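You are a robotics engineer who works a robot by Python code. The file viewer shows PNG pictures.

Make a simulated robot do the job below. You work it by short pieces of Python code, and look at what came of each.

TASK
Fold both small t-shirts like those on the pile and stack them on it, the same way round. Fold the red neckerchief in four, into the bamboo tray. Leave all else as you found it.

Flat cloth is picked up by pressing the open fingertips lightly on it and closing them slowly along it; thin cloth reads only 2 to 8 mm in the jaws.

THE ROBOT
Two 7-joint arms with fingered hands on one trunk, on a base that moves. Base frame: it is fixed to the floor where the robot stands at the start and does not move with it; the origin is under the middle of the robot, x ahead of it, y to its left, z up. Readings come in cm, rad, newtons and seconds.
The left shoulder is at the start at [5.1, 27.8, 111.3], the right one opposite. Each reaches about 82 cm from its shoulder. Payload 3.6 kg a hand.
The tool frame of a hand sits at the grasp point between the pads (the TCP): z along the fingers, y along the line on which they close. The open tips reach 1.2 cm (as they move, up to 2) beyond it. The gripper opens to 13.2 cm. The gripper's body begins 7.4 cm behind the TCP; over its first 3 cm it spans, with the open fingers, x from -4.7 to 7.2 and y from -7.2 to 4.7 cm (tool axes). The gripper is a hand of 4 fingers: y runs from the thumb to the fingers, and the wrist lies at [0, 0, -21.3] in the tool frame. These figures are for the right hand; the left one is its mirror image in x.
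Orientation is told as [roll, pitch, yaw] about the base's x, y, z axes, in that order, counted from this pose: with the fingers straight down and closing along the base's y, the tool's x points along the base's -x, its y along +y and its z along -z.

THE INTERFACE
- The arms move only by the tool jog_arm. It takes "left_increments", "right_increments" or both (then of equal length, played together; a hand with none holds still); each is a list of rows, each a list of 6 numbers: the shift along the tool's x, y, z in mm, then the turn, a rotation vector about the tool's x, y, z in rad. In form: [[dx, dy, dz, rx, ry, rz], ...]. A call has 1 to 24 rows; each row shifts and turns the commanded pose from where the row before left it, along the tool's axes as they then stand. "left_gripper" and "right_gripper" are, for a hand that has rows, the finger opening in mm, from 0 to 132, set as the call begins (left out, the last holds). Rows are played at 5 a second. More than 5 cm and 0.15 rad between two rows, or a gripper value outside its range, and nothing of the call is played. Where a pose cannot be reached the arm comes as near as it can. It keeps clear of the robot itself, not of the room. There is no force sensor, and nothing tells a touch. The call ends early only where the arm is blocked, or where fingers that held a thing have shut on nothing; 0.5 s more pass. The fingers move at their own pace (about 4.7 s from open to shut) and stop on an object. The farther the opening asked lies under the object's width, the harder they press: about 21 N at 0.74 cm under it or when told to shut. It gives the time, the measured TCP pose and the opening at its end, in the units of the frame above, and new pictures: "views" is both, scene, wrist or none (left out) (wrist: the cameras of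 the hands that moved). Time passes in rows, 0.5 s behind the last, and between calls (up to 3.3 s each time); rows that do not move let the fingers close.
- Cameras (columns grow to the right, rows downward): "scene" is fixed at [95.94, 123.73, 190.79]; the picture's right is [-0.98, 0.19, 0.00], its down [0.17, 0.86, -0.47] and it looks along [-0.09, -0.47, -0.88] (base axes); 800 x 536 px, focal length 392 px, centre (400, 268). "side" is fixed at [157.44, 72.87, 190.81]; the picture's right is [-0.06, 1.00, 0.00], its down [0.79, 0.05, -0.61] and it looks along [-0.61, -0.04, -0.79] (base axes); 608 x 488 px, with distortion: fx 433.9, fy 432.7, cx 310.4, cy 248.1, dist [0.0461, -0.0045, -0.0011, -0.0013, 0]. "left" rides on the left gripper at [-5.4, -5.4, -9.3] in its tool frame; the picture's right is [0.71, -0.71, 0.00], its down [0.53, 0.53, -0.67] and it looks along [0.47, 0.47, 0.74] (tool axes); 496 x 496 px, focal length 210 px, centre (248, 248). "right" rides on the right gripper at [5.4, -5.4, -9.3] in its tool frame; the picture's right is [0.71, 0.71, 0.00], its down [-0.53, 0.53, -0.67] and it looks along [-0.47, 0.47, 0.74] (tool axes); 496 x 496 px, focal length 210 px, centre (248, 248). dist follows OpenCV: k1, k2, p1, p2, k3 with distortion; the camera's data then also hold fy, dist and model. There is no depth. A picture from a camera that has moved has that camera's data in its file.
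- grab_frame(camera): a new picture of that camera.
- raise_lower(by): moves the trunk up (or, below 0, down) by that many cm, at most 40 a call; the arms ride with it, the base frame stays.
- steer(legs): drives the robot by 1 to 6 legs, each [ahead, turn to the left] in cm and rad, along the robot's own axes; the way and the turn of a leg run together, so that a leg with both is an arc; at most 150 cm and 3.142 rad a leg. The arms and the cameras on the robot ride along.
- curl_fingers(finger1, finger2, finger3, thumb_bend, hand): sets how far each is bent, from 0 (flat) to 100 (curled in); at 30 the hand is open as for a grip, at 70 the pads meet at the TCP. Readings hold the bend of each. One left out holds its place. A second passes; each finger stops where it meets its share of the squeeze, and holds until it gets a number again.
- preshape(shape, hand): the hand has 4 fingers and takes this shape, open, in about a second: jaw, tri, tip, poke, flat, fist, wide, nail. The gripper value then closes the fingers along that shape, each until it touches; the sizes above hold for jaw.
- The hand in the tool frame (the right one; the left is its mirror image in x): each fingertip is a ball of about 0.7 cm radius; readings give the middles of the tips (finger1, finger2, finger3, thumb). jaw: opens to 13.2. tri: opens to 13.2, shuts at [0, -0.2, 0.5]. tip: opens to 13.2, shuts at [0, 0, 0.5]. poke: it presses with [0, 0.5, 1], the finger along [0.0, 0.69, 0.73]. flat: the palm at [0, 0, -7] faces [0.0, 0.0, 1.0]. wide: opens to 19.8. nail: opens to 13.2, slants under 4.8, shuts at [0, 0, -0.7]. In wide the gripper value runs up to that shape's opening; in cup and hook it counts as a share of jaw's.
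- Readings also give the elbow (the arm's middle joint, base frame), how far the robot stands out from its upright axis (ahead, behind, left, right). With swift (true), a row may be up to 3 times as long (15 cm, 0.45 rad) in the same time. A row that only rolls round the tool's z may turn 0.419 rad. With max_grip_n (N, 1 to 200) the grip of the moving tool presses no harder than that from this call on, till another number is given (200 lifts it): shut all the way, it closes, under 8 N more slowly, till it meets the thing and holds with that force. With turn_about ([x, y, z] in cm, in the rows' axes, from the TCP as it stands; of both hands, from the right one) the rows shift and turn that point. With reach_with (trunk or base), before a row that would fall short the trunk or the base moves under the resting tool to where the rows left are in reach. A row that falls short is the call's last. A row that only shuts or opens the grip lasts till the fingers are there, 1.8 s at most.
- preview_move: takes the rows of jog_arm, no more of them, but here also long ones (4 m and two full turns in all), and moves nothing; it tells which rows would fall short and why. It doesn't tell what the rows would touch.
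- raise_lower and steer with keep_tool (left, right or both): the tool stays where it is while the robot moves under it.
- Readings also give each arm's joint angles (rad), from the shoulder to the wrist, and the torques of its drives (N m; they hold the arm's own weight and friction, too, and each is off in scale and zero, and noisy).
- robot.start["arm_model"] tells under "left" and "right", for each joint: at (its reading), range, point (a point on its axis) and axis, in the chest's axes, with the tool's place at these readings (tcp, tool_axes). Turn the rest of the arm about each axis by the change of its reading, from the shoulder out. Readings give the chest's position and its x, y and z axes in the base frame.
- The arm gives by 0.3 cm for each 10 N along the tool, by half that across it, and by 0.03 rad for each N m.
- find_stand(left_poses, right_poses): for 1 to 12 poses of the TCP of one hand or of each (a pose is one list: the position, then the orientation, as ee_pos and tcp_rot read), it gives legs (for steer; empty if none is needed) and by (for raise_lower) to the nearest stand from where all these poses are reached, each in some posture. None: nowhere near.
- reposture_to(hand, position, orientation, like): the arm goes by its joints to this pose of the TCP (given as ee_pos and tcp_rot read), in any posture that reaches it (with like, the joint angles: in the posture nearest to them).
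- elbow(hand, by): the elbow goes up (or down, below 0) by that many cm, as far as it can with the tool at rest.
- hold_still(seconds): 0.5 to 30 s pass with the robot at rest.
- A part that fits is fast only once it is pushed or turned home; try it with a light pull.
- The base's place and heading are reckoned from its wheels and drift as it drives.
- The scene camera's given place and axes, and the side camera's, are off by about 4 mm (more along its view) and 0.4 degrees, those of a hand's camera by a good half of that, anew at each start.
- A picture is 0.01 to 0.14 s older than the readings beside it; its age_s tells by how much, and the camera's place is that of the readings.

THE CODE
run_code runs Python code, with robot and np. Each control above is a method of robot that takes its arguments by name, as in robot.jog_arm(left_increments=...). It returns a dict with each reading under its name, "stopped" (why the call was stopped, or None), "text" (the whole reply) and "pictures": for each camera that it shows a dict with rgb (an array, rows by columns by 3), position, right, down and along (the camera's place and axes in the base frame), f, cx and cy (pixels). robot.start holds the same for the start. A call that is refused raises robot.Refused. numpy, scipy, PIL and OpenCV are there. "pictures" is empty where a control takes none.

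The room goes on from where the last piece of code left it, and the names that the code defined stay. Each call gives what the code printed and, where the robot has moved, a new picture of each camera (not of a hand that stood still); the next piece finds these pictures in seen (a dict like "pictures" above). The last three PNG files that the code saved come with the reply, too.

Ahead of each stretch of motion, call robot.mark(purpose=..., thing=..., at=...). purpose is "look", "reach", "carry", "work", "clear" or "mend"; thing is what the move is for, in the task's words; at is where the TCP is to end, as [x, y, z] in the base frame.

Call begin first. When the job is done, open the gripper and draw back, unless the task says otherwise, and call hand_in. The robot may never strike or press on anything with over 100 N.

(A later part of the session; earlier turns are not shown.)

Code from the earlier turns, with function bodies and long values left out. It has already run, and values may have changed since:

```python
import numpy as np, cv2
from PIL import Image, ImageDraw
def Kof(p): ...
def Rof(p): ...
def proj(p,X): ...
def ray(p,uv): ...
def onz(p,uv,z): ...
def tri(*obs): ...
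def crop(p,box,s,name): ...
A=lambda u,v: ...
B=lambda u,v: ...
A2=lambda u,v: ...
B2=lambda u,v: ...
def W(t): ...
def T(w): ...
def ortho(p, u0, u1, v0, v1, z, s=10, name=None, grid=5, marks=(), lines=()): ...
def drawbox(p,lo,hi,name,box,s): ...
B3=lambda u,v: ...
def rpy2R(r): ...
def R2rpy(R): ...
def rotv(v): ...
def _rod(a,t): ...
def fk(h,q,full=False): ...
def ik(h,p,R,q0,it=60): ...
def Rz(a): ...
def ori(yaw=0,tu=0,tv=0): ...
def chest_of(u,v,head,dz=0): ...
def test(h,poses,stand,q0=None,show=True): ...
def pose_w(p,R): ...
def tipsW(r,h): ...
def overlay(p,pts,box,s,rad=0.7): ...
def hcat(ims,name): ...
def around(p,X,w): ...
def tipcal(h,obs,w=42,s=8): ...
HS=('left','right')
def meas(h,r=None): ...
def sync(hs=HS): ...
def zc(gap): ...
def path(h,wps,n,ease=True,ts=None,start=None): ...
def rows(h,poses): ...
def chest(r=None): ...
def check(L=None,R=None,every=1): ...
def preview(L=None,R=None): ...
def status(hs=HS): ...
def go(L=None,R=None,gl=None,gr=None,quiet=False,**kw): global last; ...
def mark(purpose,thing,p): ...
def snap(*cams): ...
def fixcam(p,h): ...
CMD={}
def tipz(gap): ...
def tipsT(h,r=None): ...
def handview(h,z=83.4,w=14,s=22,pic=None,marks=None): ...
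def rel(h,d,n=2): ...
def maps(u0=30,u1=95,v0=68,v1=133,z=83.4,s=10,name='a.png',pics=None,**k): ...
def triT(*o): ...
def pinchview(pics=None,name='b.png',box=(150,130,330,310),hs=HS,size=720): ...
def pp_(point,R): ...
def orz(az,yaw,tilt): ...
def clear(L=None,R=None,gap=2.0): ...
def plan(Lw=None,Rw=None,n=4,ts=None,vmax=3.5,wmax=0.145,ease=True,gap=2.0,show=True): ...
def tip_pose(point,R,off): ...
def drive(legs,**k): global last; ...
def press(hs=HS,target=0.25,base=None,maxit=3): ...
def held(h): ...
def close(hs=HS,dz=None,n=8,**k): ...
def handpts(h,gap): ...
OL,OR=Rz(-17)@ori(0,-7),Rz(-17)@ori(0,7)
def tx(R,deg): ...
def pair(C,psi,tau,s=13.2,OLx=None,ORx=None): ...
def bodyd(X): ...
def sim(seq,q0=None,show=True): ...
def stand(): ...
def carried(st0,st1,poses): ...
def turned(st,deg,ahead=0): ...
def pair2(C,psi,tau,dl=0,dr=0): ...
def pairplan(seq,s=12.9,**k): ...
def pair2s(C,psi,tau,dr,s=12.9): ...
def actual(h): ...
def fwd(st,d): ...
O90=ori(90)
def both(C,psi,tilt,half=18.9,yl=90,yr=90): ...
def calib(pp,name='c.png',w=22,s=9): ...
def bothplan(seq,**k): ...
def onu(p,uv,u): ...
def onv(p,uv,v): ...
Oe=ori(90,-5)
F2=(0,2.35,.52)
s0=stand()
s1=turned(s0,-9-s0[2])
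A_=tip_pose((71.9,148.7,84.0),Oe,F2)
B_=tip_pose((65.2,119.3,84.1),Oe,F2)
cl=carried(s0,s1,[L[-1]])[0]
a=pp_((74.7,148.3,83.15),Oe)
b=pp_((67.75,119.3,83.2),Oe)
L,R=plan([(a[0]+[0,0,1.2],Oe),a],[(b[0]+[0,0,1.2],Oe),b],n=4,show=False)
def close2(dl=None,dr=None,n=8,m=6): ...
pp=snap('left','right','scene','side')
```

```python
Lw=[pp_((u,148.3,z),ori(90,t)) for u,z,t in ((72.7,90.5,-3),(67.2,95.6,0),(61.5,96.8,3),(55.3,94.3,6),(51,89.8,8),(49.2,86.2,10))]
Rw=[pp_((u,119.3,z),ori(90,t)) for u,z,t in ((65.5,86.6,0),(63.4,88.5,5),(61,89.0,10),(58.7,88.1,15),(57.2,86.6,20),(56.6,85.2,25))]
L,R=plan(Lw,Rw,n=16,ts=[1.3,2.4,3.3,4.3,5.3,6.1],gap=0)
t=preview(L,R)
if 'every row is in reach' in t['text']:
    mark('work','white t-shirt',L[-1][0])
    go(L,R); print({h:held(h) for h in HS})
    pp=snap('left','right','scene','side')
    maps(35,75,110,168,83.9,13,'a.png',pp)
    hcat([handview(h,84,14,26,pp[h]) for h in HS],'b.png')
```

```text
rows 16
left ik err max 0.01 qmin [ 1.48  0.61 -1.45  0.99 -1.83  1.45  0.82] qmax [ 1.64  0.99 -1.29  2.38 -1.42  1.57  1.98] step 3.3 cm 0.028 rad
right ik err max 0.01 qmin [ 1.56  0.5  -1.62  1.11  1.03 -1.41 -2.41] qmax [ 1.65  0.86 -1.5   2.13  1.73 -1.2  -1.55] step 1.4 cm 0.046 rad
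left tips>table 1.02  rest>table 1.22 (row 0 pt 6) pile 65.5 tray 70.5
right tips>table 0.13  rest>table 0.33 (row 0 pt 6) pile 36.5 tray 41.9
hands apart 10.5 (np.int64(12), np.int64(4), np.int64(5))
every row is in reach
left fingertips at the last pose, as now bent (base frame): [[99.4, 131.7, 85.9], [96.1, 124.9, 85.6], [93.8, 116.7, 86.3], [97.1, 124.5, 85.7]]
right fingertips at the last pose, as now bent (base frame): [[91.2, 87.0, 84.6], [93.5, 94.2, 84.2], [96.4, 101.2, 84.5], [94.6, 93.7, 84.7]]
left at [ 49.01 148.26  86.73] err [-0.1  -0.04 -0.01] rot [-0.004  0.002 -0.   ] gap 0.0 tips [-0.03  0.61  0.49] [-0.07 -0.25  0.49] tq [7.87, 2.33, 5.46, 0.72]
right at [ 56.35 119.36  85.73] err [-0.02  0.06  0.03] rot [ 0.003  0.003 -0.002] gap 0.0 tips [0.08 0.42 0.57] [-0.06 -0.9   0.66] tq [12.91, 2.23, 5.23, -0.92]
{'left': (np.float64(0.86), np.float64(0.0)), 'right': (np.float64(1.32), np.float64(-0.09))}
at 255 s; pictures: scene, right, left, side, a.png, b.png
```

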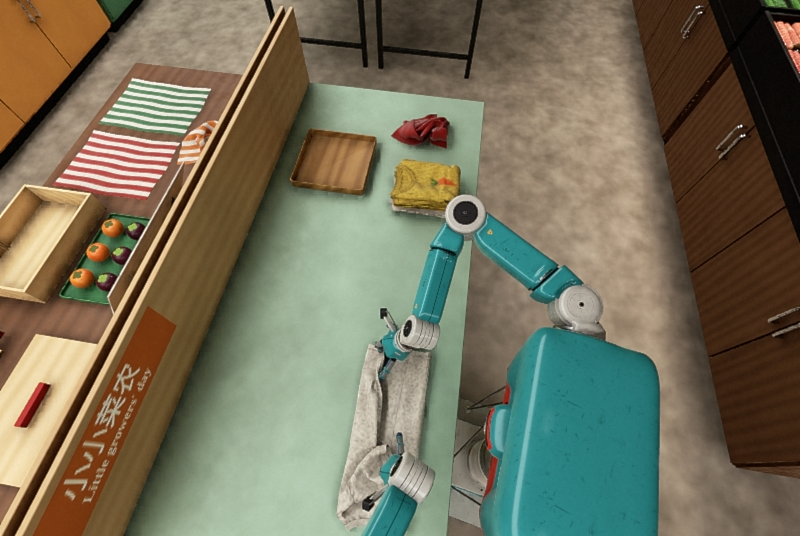

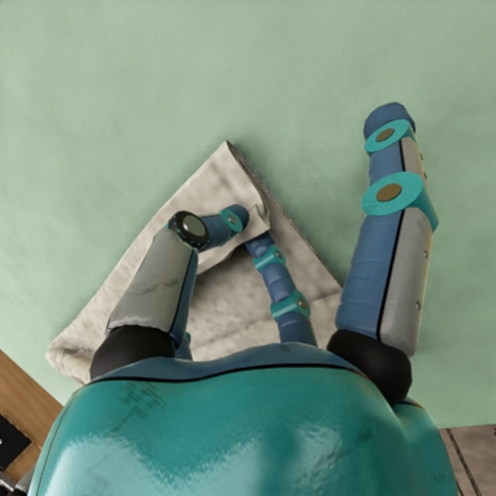

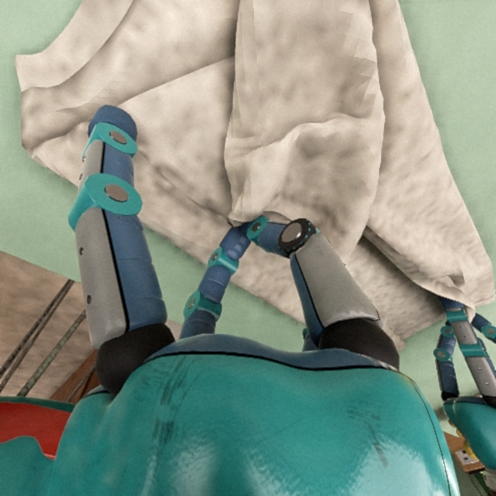

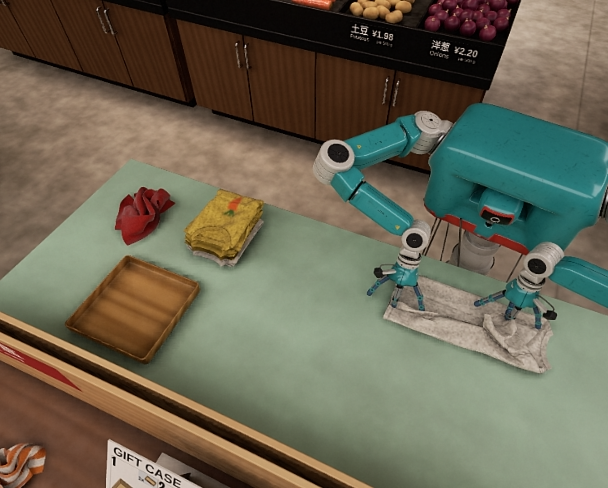

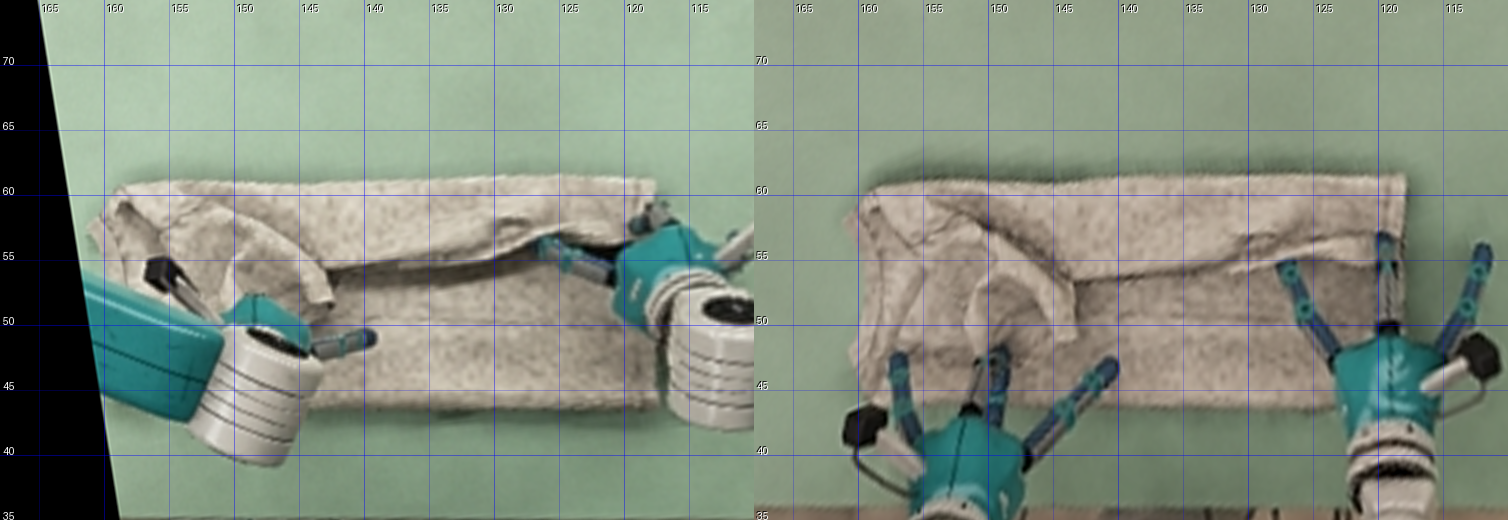

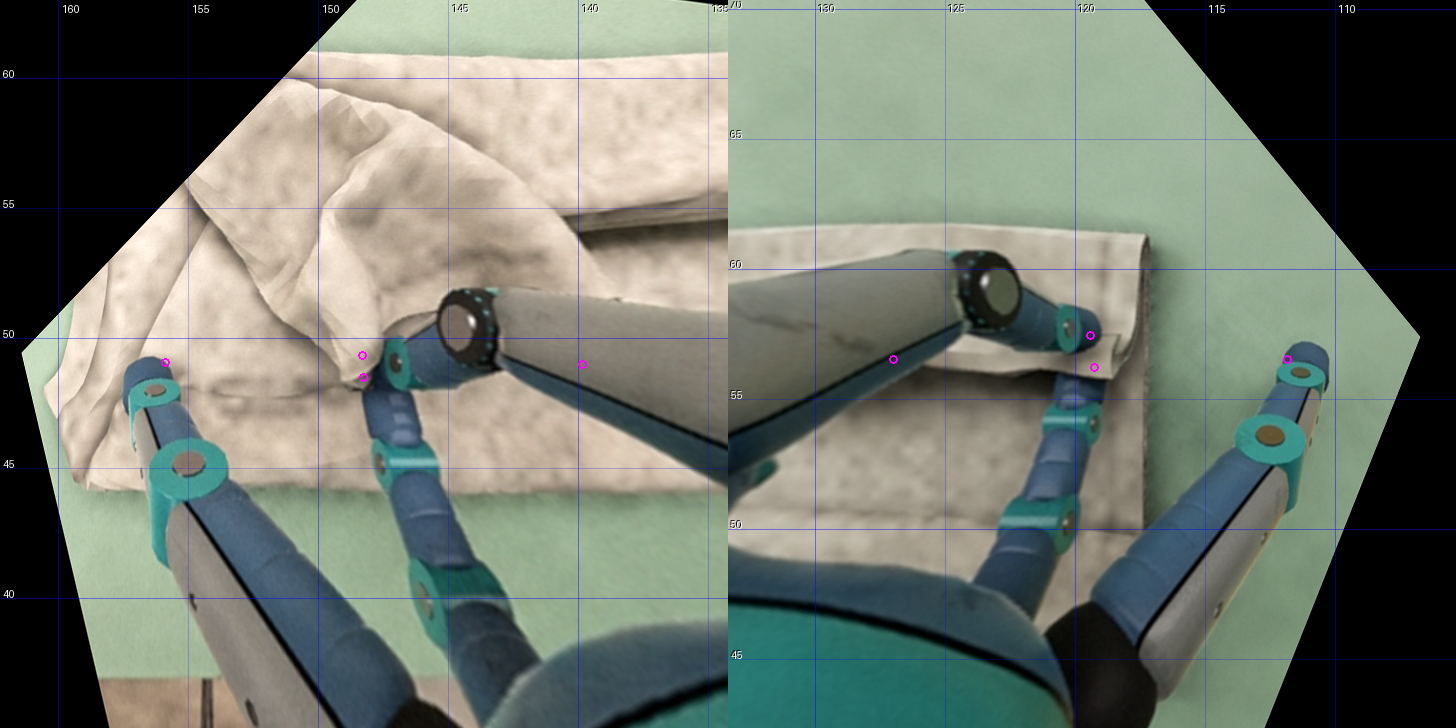

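```python
print(tipsT('left').round(2)[[1,3]],tipsT('right').round(2)[[1,3]])
TH_=(0,-2.3,.55)
L,R=plan([tip_pose((49.0,148.3,85.9),ori(90,0),TH_)],[tip_pose((56.9,119.3,85.1),ori(90,0),TH_)],n=5,gap=3.4,ease=False)
mark('work','white t-shirt',L[-1][0])
go(L,R,gl=34,gr=34)
pp=snap('left','right','scene','side')
maps(35,70,112,166,84.2,14,'a.png',pp)
hcat([handview(h,84.3,14,26,pp[h]) for h in HS],'b.png')
```

```text
[[ 48.49 148.29  86.14]
 [ 49.34 148.33  86.29]] [[ 56.21 119.28  85.04]
 [ 57.44 119.42  85.51]]
rows 5
left ik err max 0.02 qmin [ 1.46  0.9  -1.44  2.34 -1.8   1.42  1.9 ] qmax [ 1.48  0.9  -1.41  2.38 -1.67  1.45  1.97] step 0.5 cm 0.035 rad
right ik err max 0.00 qmin [ 1.6   0.8  -1.62  1.85  1.17 -1.27 -1.94] qmax [ 1.61  0.85 -1.58  2.08  1.62 -1.19 -1.62] step 0.4 cm 0.087 rad
left tips>table 2.36  rest>table 2.60 (row 4 pt 6) pile 65.5 tray 74.3
right tips>table 0.67  rest>table 1.55 (row 4 pt 6) pile 36.5 tray 44.5
hands apart 10.8 (np.int64(0), np.int64(4), np.int64(5))
left at [ 46.68 148.32  86.52] err [-0.02  0.02  0.07] rot [-0.002 -0.003 -0.   ] gap 3.42 tips [0.   2.43 0.51] [-0.03 -2.29  0.47] tq [8.06, 2.38, 5.45, 0.84]
right at [ 54.57 119.28  85.68] err [-0.03 -0.02  0.03] rot [ 0.003 -0.004 -0.001] gap 3.53 tips [0.02 2.32 0.49] [-0.03 -2.41  0.53] tq [13.29, 1.63, 4.88, -1.32]
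at 257 s; pictures: scene, right, left, side, a.png, b.png
```

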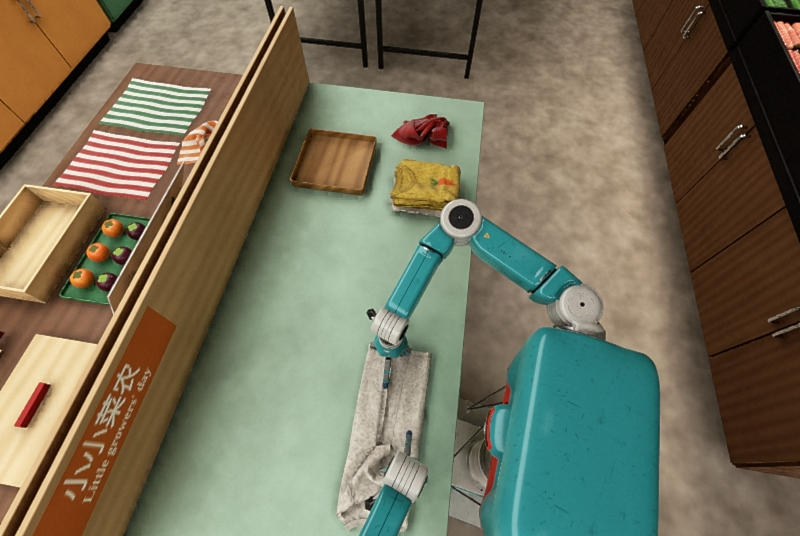

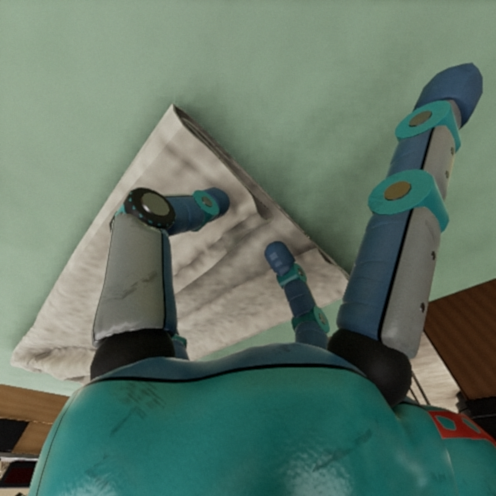

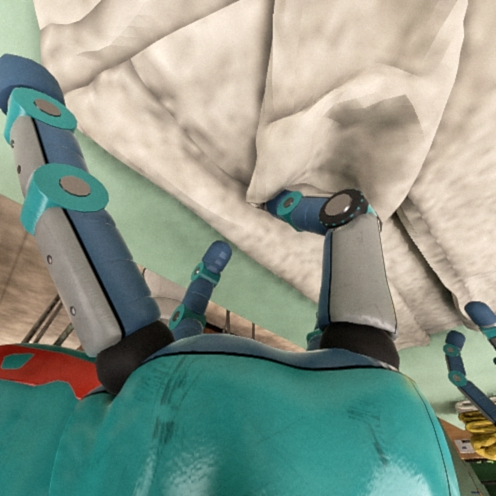

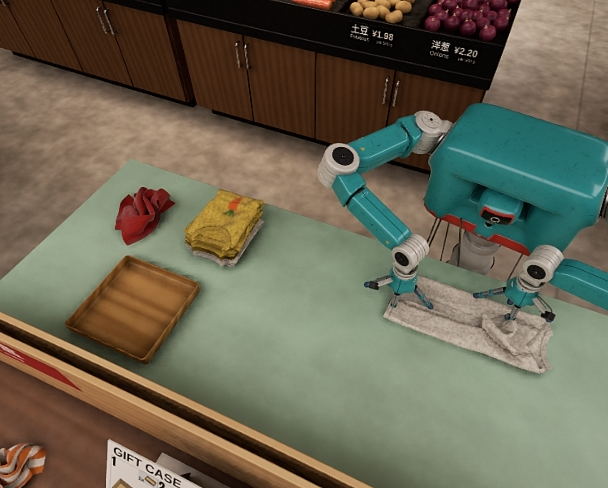

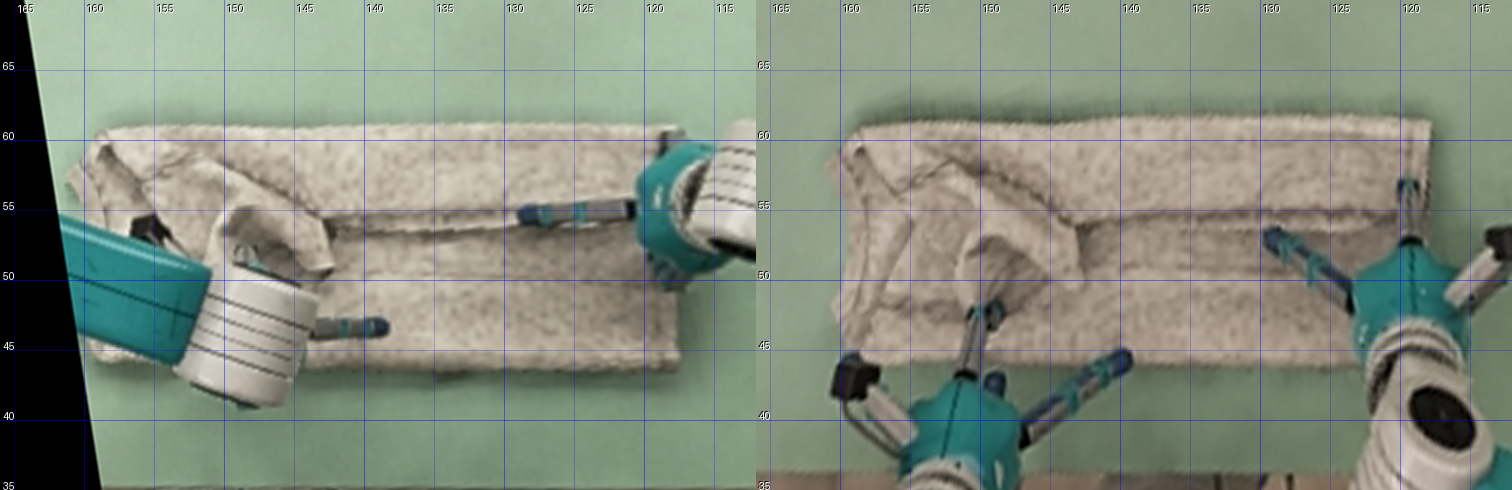

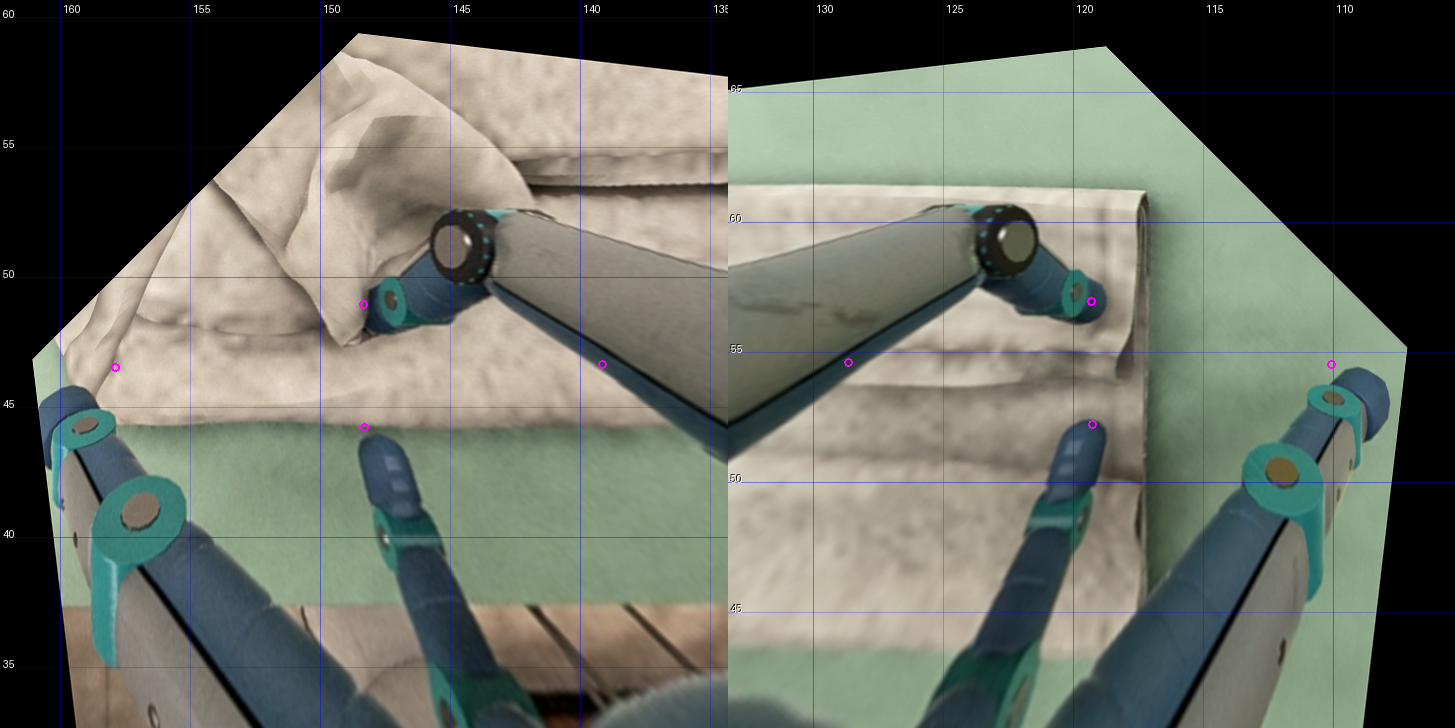

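```python
s0=stand(); print(np.round(s0,1))
O0=ori(10)
st1=pp_((58.5,148.8,85.3),O0); st2=pp_((47,148.0,85.3),ori(5,-5))
UC=52.4
for h1,h2 in ((-16,12),(-21,16)):
    s1=turned(s0,h1-s0[2]); s2=turned(s1,h2-h1); print('==',h1,h2)
    hv=pair((UC,119,90),0,-9,12.7)
    seq=[(s0,CMD['left'],CMD['right']),(s0,st1,hv[1]),(s0,st2,hv[1]),(s1,(st2[0]+[4,-12,7],OL),hv[1]),(s1,*hv),(s1,*pair((UC,119,83.5),0,-9,12.7)),(s1,*pair((UC,126,97),0,-5,12.7)),(s1,*pair((UC,138,101),0,0,12.7)),(s2,*pair((UC,138,101),0,0,12.7)),(s2,*pair((UC,151,96),0,-10,12.7)),(s2,*pair((UC,157,86.5),0,-20,12.7)),(s2,*pair((UC,160,86.5),0,0,12.7))]
    q=sim(seq)
```

```text
[ 14.6 138.8  -9.3  -0. ]
== -16 12
[ 15. 139.  -9.  -0.] l e0.0 body11.3 [ 1.5  0.9 -1.4  2.  -1.6  1.4  0.1] | r e0.0 body10.7 [ 1.7  1.1 -1.5  2.3  1.5 -1.2  0.2] arms 19.2
[ 15. 139.  -9.  -0.] l e0.0 body7.6 [ 1.5  0.9 -1.4  2.3 -1.6  1.4  0.3] | r e0.0 body10.7 [ 1.7  1.1 -1.5  2.3  1.5 -1.2  0.2] arms 20.8
[ 15. 139. -16.  -0.] l e0.0 body7.8 [ 1.6  0.7 -1.3  1.9 -1.3  1.5 -0. ] | r e0.0 body10.8 [ 1.7  0.9 -1.5  2.2  1.6 -1.2  0.1] arms 9.1
[ 15. 139. -16.  -0.] l e0.0 body10.3 [ 1.8 -0.2 -1.4  0.4 -1.3  1.7 -0.7] | r e0.0 body10.8 [ 1.7  0.9 -1.5  2.2  1.6 -1.2  0.1] arms 4.3
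[ 15. 139. -16.  -0.] l e0.2 body7.0 [ 1.7 -0.3 -1.5  0.2 -1.4  1.7 -0.8] | r e0.0 body11.4 [ 1.6  0.9 -1.6  2.2  1.4 -1.1  0.1] arms 3.8
[ 15. 139. -16.  -0.] l e0.0 body12.4 [ 1.8  0.3 -1.3  1.1 -1.3  1.7 -0.4] | r e0.0 body5.8 [ 1.9  0.7 -1.4  2.1  1.8 -1.3  0.2] arms 5.8
[ 15. 139. -16.  -0.] l e0.0 body15.5 [ 1.7  0.8 -1.2  1.7 -1.2  1.7 -0.3] | r e0.0 body2.7 [ 2.1  0.3 -1.3  1.8  1.9 -1.4  0.3] arms 5.8
[ 15. 137.  12.  -0.] l e0.0 body14.4 [ 1.9  0.1 -1.3  1.  -1.3  1.8 -0.8] | r e0.0 body2.8 [ 2.1  0.7 -1.4  2.1  1.9 -1.4  0.7] arms 3.4
[ 15. 137.  12.  -0.] l e0.0 body15.1 [ 1.8  0.4 -1.4  1.3 -1.4  1.8 -0.8] | r e0.0 body3.9 [ 2.   0.4 -1.5  1.8  1.7 -1.2  0.8] arms 3.5
[ 15. 137.  12.  -0.] l e0.0 body18.2 [ 1.7  0.4 -1.6  1.4 -1.5  1.7 -0.8] | r e0.0 body5.1 [ 1.8  0.2 -1.6  1.7  1.4 -1.   0.9] arms 3.6
[ 15. 137.  12.  -0.] l e0.0 body19.7 [ 1.5  0.7 -1.4  1.5 -1.4  1.5 -1. ] | r e0.0 body7.4 [ 1.9 -0.1 -1.6  1.2  1.8 -1.3  0.6] arms 2.1
== -21 16
[ 15. 139.  -9.  -0.] l e0.0 body11.3 [ 1.5  0.9 -1.4  2.  -1.6  1.4  0.1] | r e0.0 body10.7 [ 1.7  1.1 -1.5  2.3  1.5 -1.2  0.2] arms 19.2
[ 15. 139.  -9.  -0.] l e0.0 body7.6 [ 1.5  0.9 -1.4  2.3 -1.6  1.4  0.3] | r e0.0 body10.7 [ 1.7  1.1 -1.5  2.3  1.5 -1.2  0.2] arms 20.8
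[ 15. 140. -21.  -0.] l e0.0 body7.8 [ 1.6  0.8 -1.3  2.  -1.3  1.5  0. ] | r e0.0 body10.8 [ 1.7  0.8 -1.5  2.1  1.6 -1.2  0. ] arms 9.1
[ 15. 140. -21.  -0.] l e0.0 body10.0 [ 1.8  0.1 -1.4  0.7 -1.3  1.7 -0.5] | r e0.0 body10.8 [ 1.7  0.8 -1.5  2.1  1.6 -1.2  0. ] arms 4.3
[ 15. 140. -21.  -0.] l e0.0 body14.4 [ 1.7  0.  -1.5  0.7 -1.4  1.6 -0.5] | r e0.0 body11.4 [ 1.6  0.8 -1.6  2.1  1.4 -1.1  0. ] arms 5.8
[ 15. 140. -21.  -0.] l e0.0 body16.2 [ 1.8  0.4 -1.3  1.3 -1.3  1.7 -0.3] | r e0.0 body6.1 [ 1.9  0.6 -1.4  2.   1.8 -1.3  0.1] arms 5.8
[ 15. 140. -21.  -0.] l e0.0 body15.4 [ 1.7  0.9 -1.2  1.8 -1.2  1.7 -0.2] | r e0.0 body2.5 [ 2.1  0.3 -1.3  1.7  1.9 -1.4  0.2] arms 5.8
[ 15. 137.  16.  -0.] l e0.0 body13.0 [ 2.   0.  -1.3  0.8 -1.3  1.8 -0.9] | r e0.0 body2.5 [ 2.1  0.8 -1.4  2.2  2.  -1.4  0.8] arms 2.3
[ 15. 137.  16.  -0.] l e0.0 body13.9 [ 1.8  0.3 -1.4  1.2 -1.4  1.8 -0.9] | r e0.0 body3.6 [ 2.   0.4 -1.5  1.9  1.7 -1.2  0.9] arms 2.5
[ 15. 137.  16.  -0.] l e0.0 body17.1 [ 1.7  0.3 -1.6  1.3 -1.5  1.7 -0.9] | r e0.0 body5.4 [ 1.8  0.3 -1.6  1.8  1.4 -1.   1. ] arms 2.7
[ 15. 137.  16.  -0.] l e0.0 body18.6 [ 1.6  0.6 -1.4  1.4 -1.5  1.5 -1. ] | r e0.0 body7.5 [ 1.9 -0.  -1.6  1.3  1.8 -1.3  0.6] arms 1.3
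at 257 s; pictures: none, as the robot has not moved
```

```python
hv=pair((UC,119,87.5),0,-9,12.7)
L1,R1=plan([pp_((47.5,148.4,90.3),ori(75)),pp_((55,148.6,91.3),ori(35)),pp_((59.7,148.8,88),ori(12)),pp_((59.5,148.8,85.5),ori(10))],
           [pp_((54,119.3,89),ori(75)),pp_((50.5,119,91),ori(30)),(hv[1][0]+[0,0,1.5],Rz(8)@hv[1][1]),hv[1]],gap=3.4,ts=[1,2.2,3.4,4])
mark('work','white t-shirt',pp_((47,148,85.3),O0)[0])
go(L1,R1,gr=36,quiet=True)
L2,_=plan([pp_((56,148.6,85.35),ori(10)),pp_((47,148.0,85.35),ori(8,-4)),pp_((46,147.5,87),ori(5,-5)),pp_((49,143,92),ori(-5,-6))],None,n=12,gap=3.4)
go(L2,None)
pp=snap('left','right','scene','side')
maps(35,70,112,166,84.2,14,'a.png',pp)
hcat([handview(h,84.3,16,22,pp[h]) for h in HS],'b.png')
```

```text
rows 23
left ik err max 0.02 qmin [ 1.44  0.91 -1.41  1.91 -1.65  1.41  0.05] qmax [ 1.55  0.98 -1.32  2.35 -1.49  1.48  1.88] step 1.7 cm 0.126 rad
right ik err max 0.02 qmin [ 1.61  0.8  -1.6   1.85  1.45 -1.33 -1.92] qmax [ 1.73  1.05 -1.53  2.33  1.73 -1.12  0.23] step 1.1 cm 0.142 rad
left tips>table 2.05  rest>table 2.20 (row 22 pt 6) pile 65.5 tray 75.0
right tips>table 1.88  rest>table 2.03 (row 0 pt 6) pile 36.5 tray 45.0
hands apart 11.5 (np.int64(0), np.int64(4), np.int64(5))
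rows 12
left ik err max 0.00 qmin [ 1.4   0.78 -1.37  1.95 -1.63  1.42  0.09] qmax [ 1.55  0.92 -1.26  2.29 -1.4   1.52  0.39] step 2.5 cm 0.052 rad
left tips>table 1.88  rest>table 1.58 (row 5 pt 7) pile 63.3 tray 71.1
left at [ 49.03 143.01  92.64] err [-0.02  0.01  0.09] rot [-0.002  0.001 -0.001] gap 3.42 tips [0.   2.43 0.51] [-0.03 -2.29  0.47] tq [9.42, 2.56, 6.43, 0.02]
at 264 s; pictures: scene, right, left, side, a.png, b.png
```

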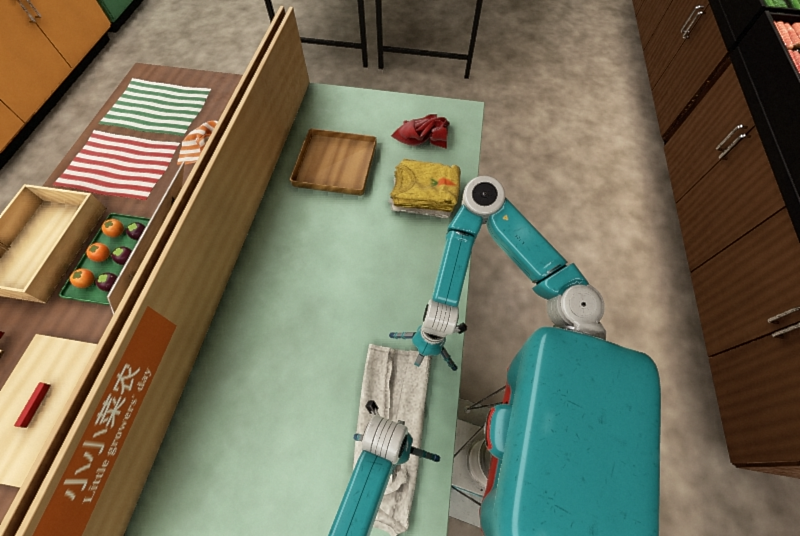

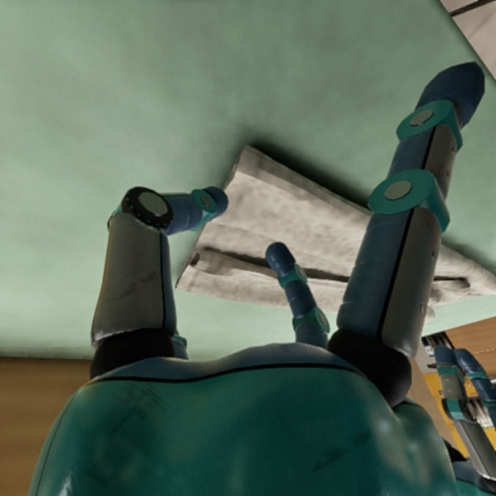

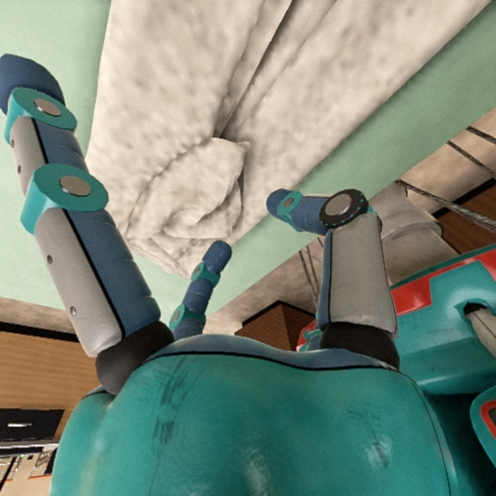

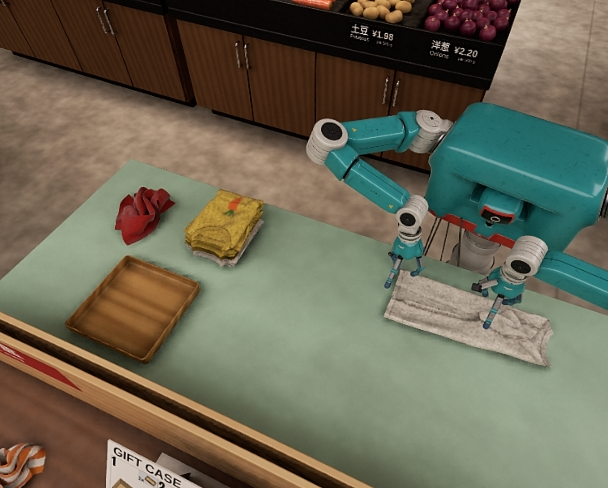

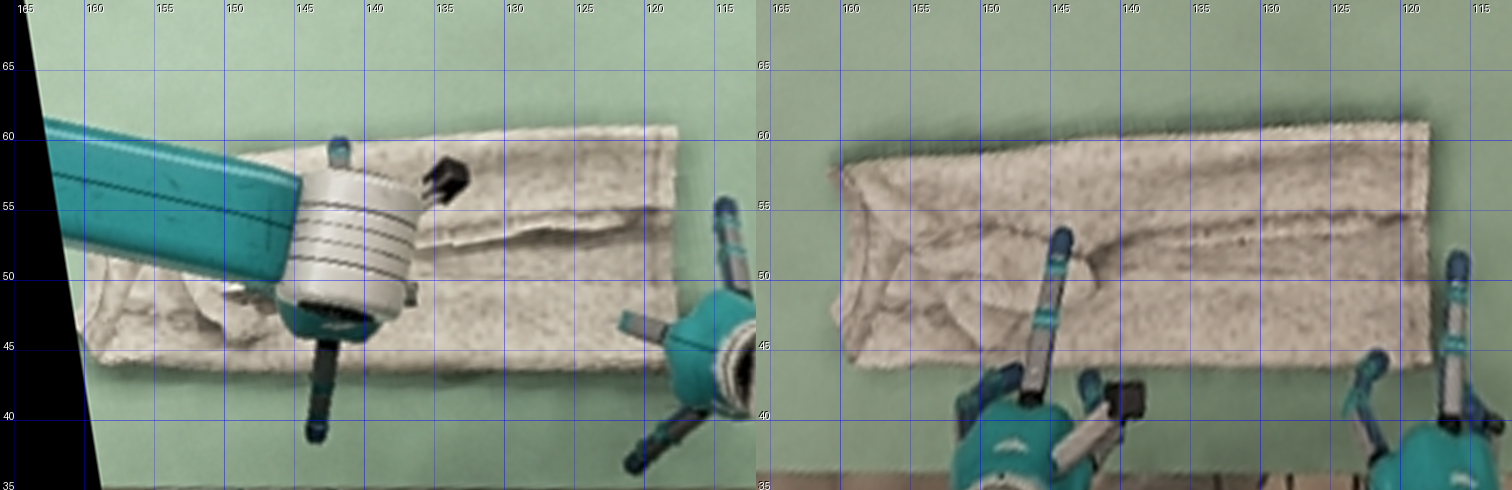

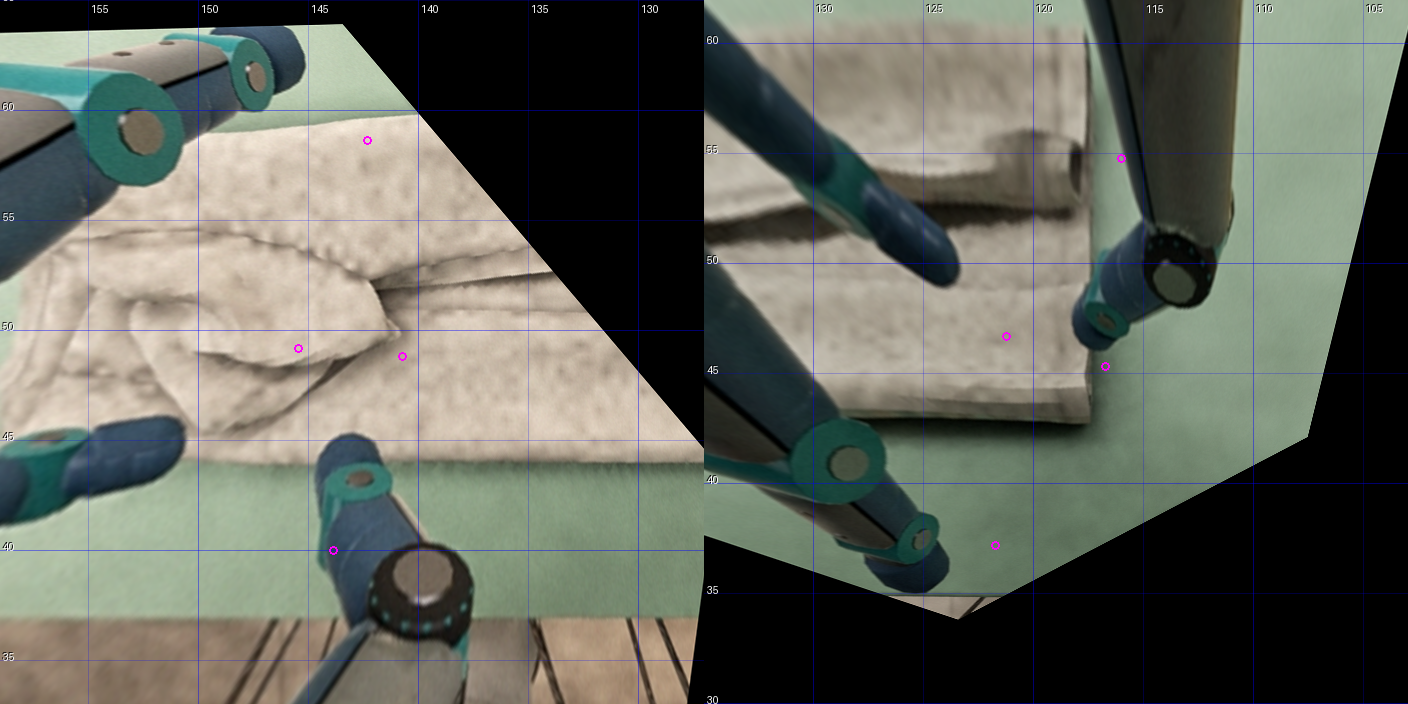

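```python
hcat([Image.fromarray(pp['left']['rgb']).crop((90,90,290,290)).resize((800,800),Image.BICUBIC),Image.fromarray(pp['side']['rgb']).crop((465,290,565,390)).resize((800,800),Image.BICUBIC)],'a.png')
hcat([ortho(fixcam(pp['left'],'left'),40,65,135,167,83.8,25),ortho(pp['side'],40,65,135,167,83.8,25)],'b.png')
```

```text
at 264 s; pictures: a.png, b.png
```

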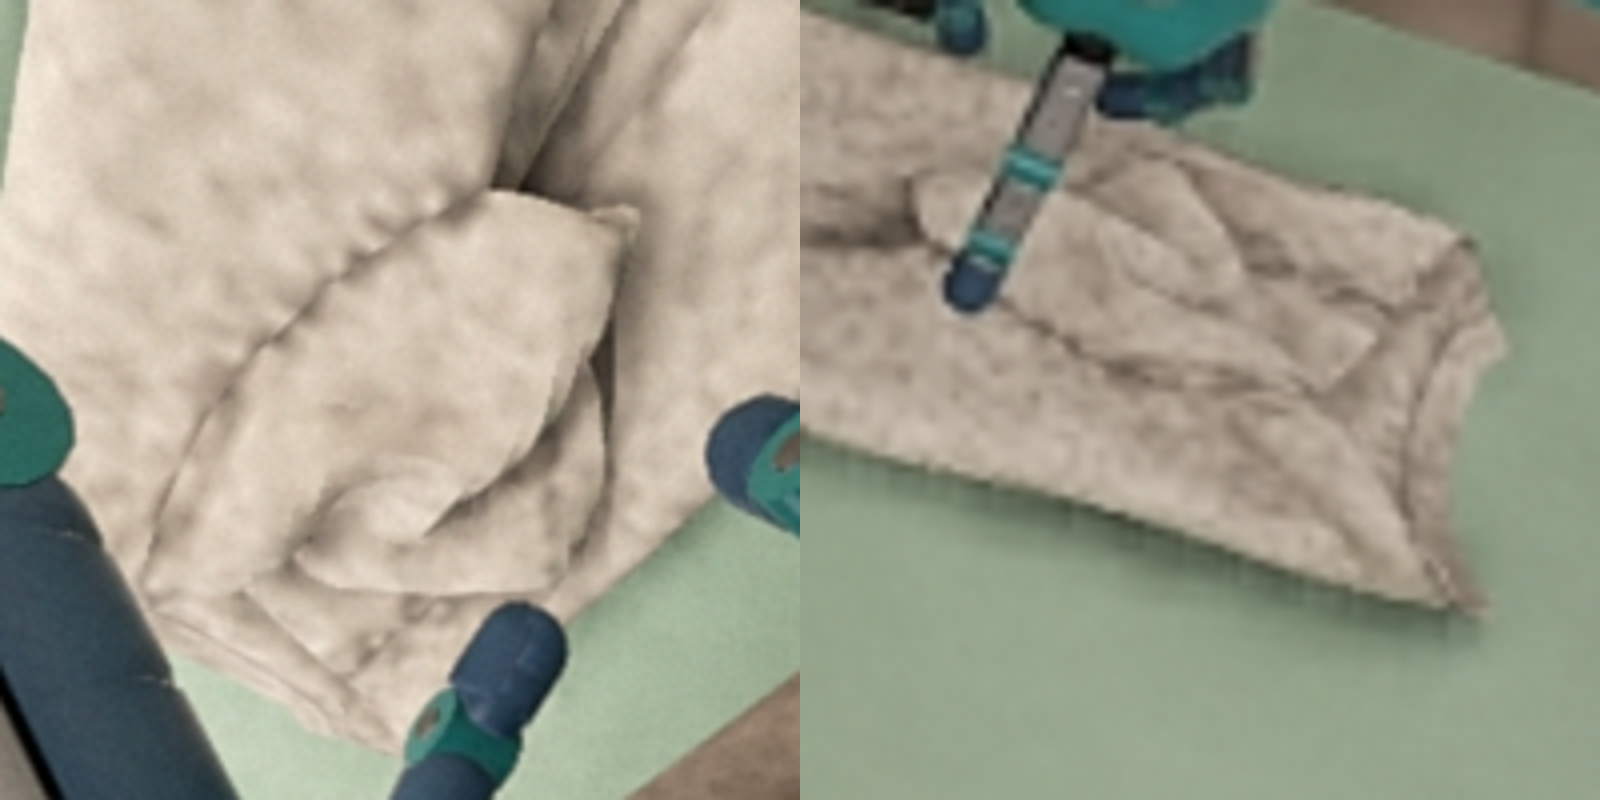

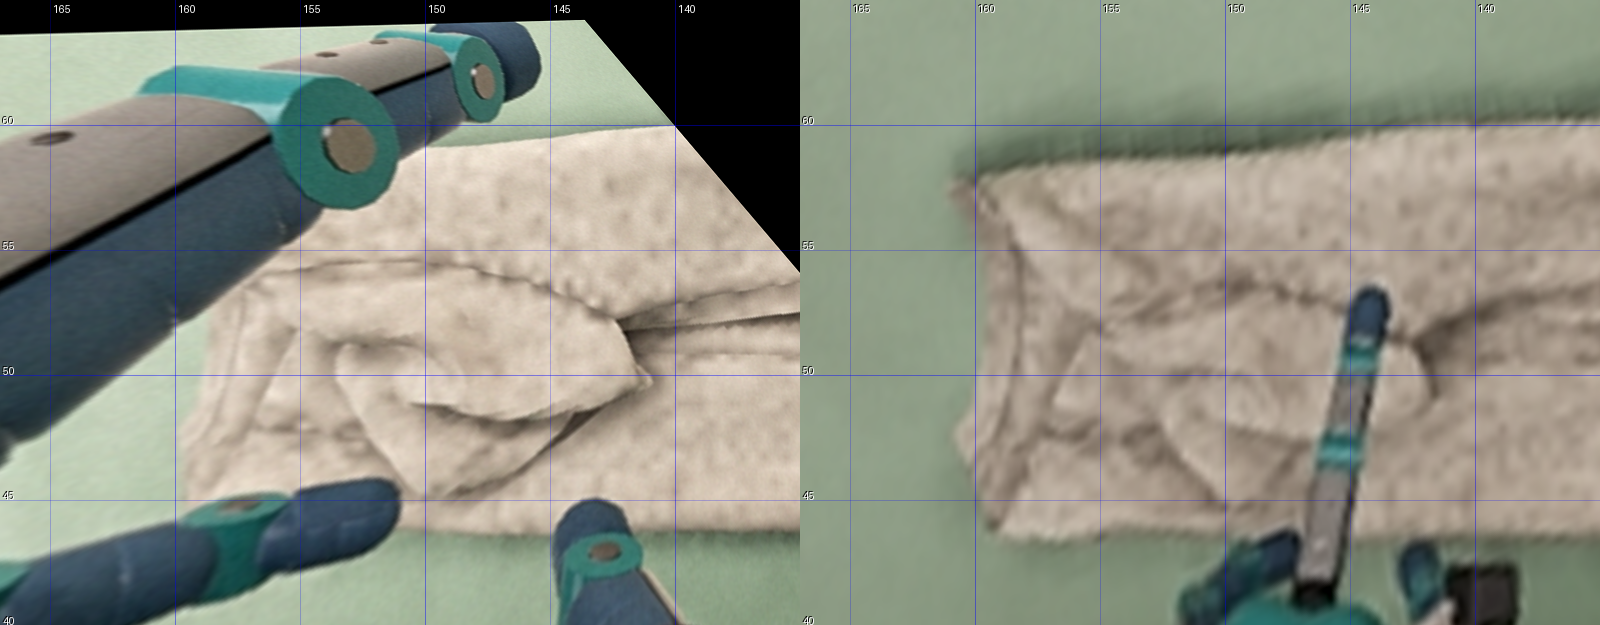

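```python
Os=ori(0,0,-2)
L1,_=plan([pp_((53,149.5,90),Os),pp_((54.6,150.9,86.3),Os),pp_((55,150.9,84.9),Os)],None,n=5,gap=3.4)
mark('mend','white t-shirt',pp_((59.3,150.9,84.8),Os)[0])
go(L1,None,quiet=True)
L2,_=plan([pp_((57.8,150.9,84.8),Os)],None,n=4,gap=3.4,show=False)
go(L2,None)
pp=snap('left','right','scene','side')
hcat([ortho(fixcam(pp['left'],'left'),40,65,135,167,83.8,25),ortho(pp['side'],40,65,135,167,83.8,25)],'b.png')
```

```text
rows 5
left ik err max 0.00 qmin [ 1.36  0.86 -1.36  2.12 -1.66  1.38 -0.02] qmax [ 1.53  1.03 -1.28  2.18 -1.42  1.5   0.1 ] step 3.3 cm 0.053 rad
left tips>table 1.37  rest>table 1.60 (row 4 pt 6) pile 65.7 tray 73.1
left at [ 57.75 150.95  85.38] err [-0.05  0.03  0.03] rot [ 0.002  0.003 -0.   ] gap 3.42 tips [0.   2.43 0.51] [-0.03 -2.29  0.47] tq [9.2, 2.74, 6.66, 0.77]
at 267 s; pictures: scene, left, side, b.png
```

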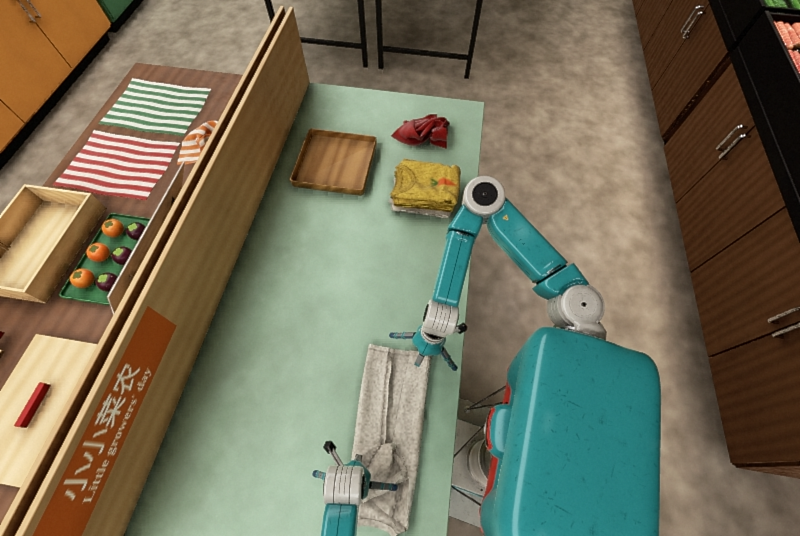

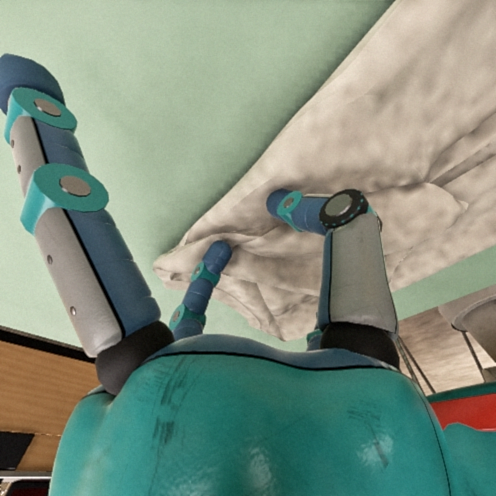

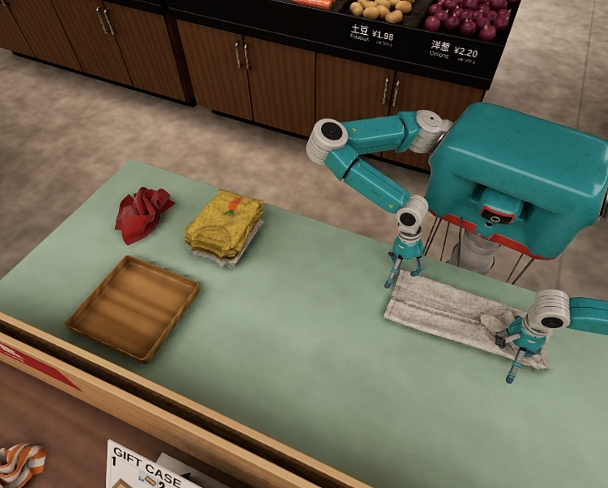

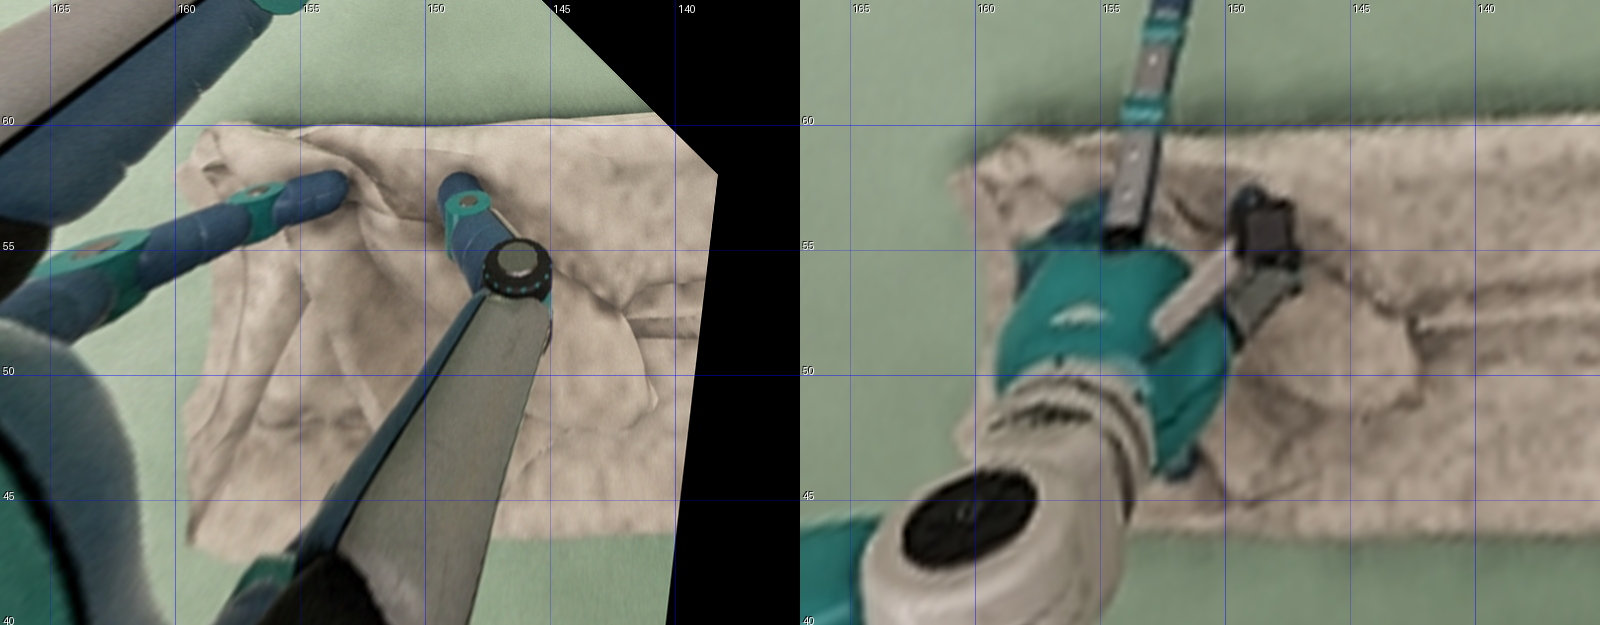

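```python
L2,_=plan([pp_((59.7,150.9,84.85),Os),pp_((60.0,150.9,87.5),Os),pp_((61,139,92),tx(OL,4))],None,n=10,ts=[1.3,2.2,4],gap=3.4)
go(L2,None,gl=36)
pp=snap('left','right','scene','side')
hcat([ortho(fixcam(pp['left'],'left'),40,65,135,167,83.8,25),ortho(pp['side'],40,65,135,167,83.8,25)],'b.png')
maps(35,70,112,166,84.0,14,'a.png',pp)
```

```text
rows 10
left ik err max 0.02 qmin [ 1.35  0.63 -1.34  1.52 -1.64  1.39 -0.5 ] qmax [ 1.56  1.   -1.27  2.   -1.39  1.57 -0.13] step 3.5 cm 0.084 rad
left tips>table 1.27  rest>table 1.50 (row 0 pt 6) pile 58.8 tray 64.9
left at [ 61.07 139.02  92.61] err [-0.    0.    0.07] rot [ 0.003 -0.004 -0.   ] gap 3.56 tips [-0.01  2.48  0.49] [ 0.05 -2.42  0.54] tq [11.42, 3.12, 6.54, 0.61]
at 270 s; pictures: scene, left, side, b.png, a.png
```

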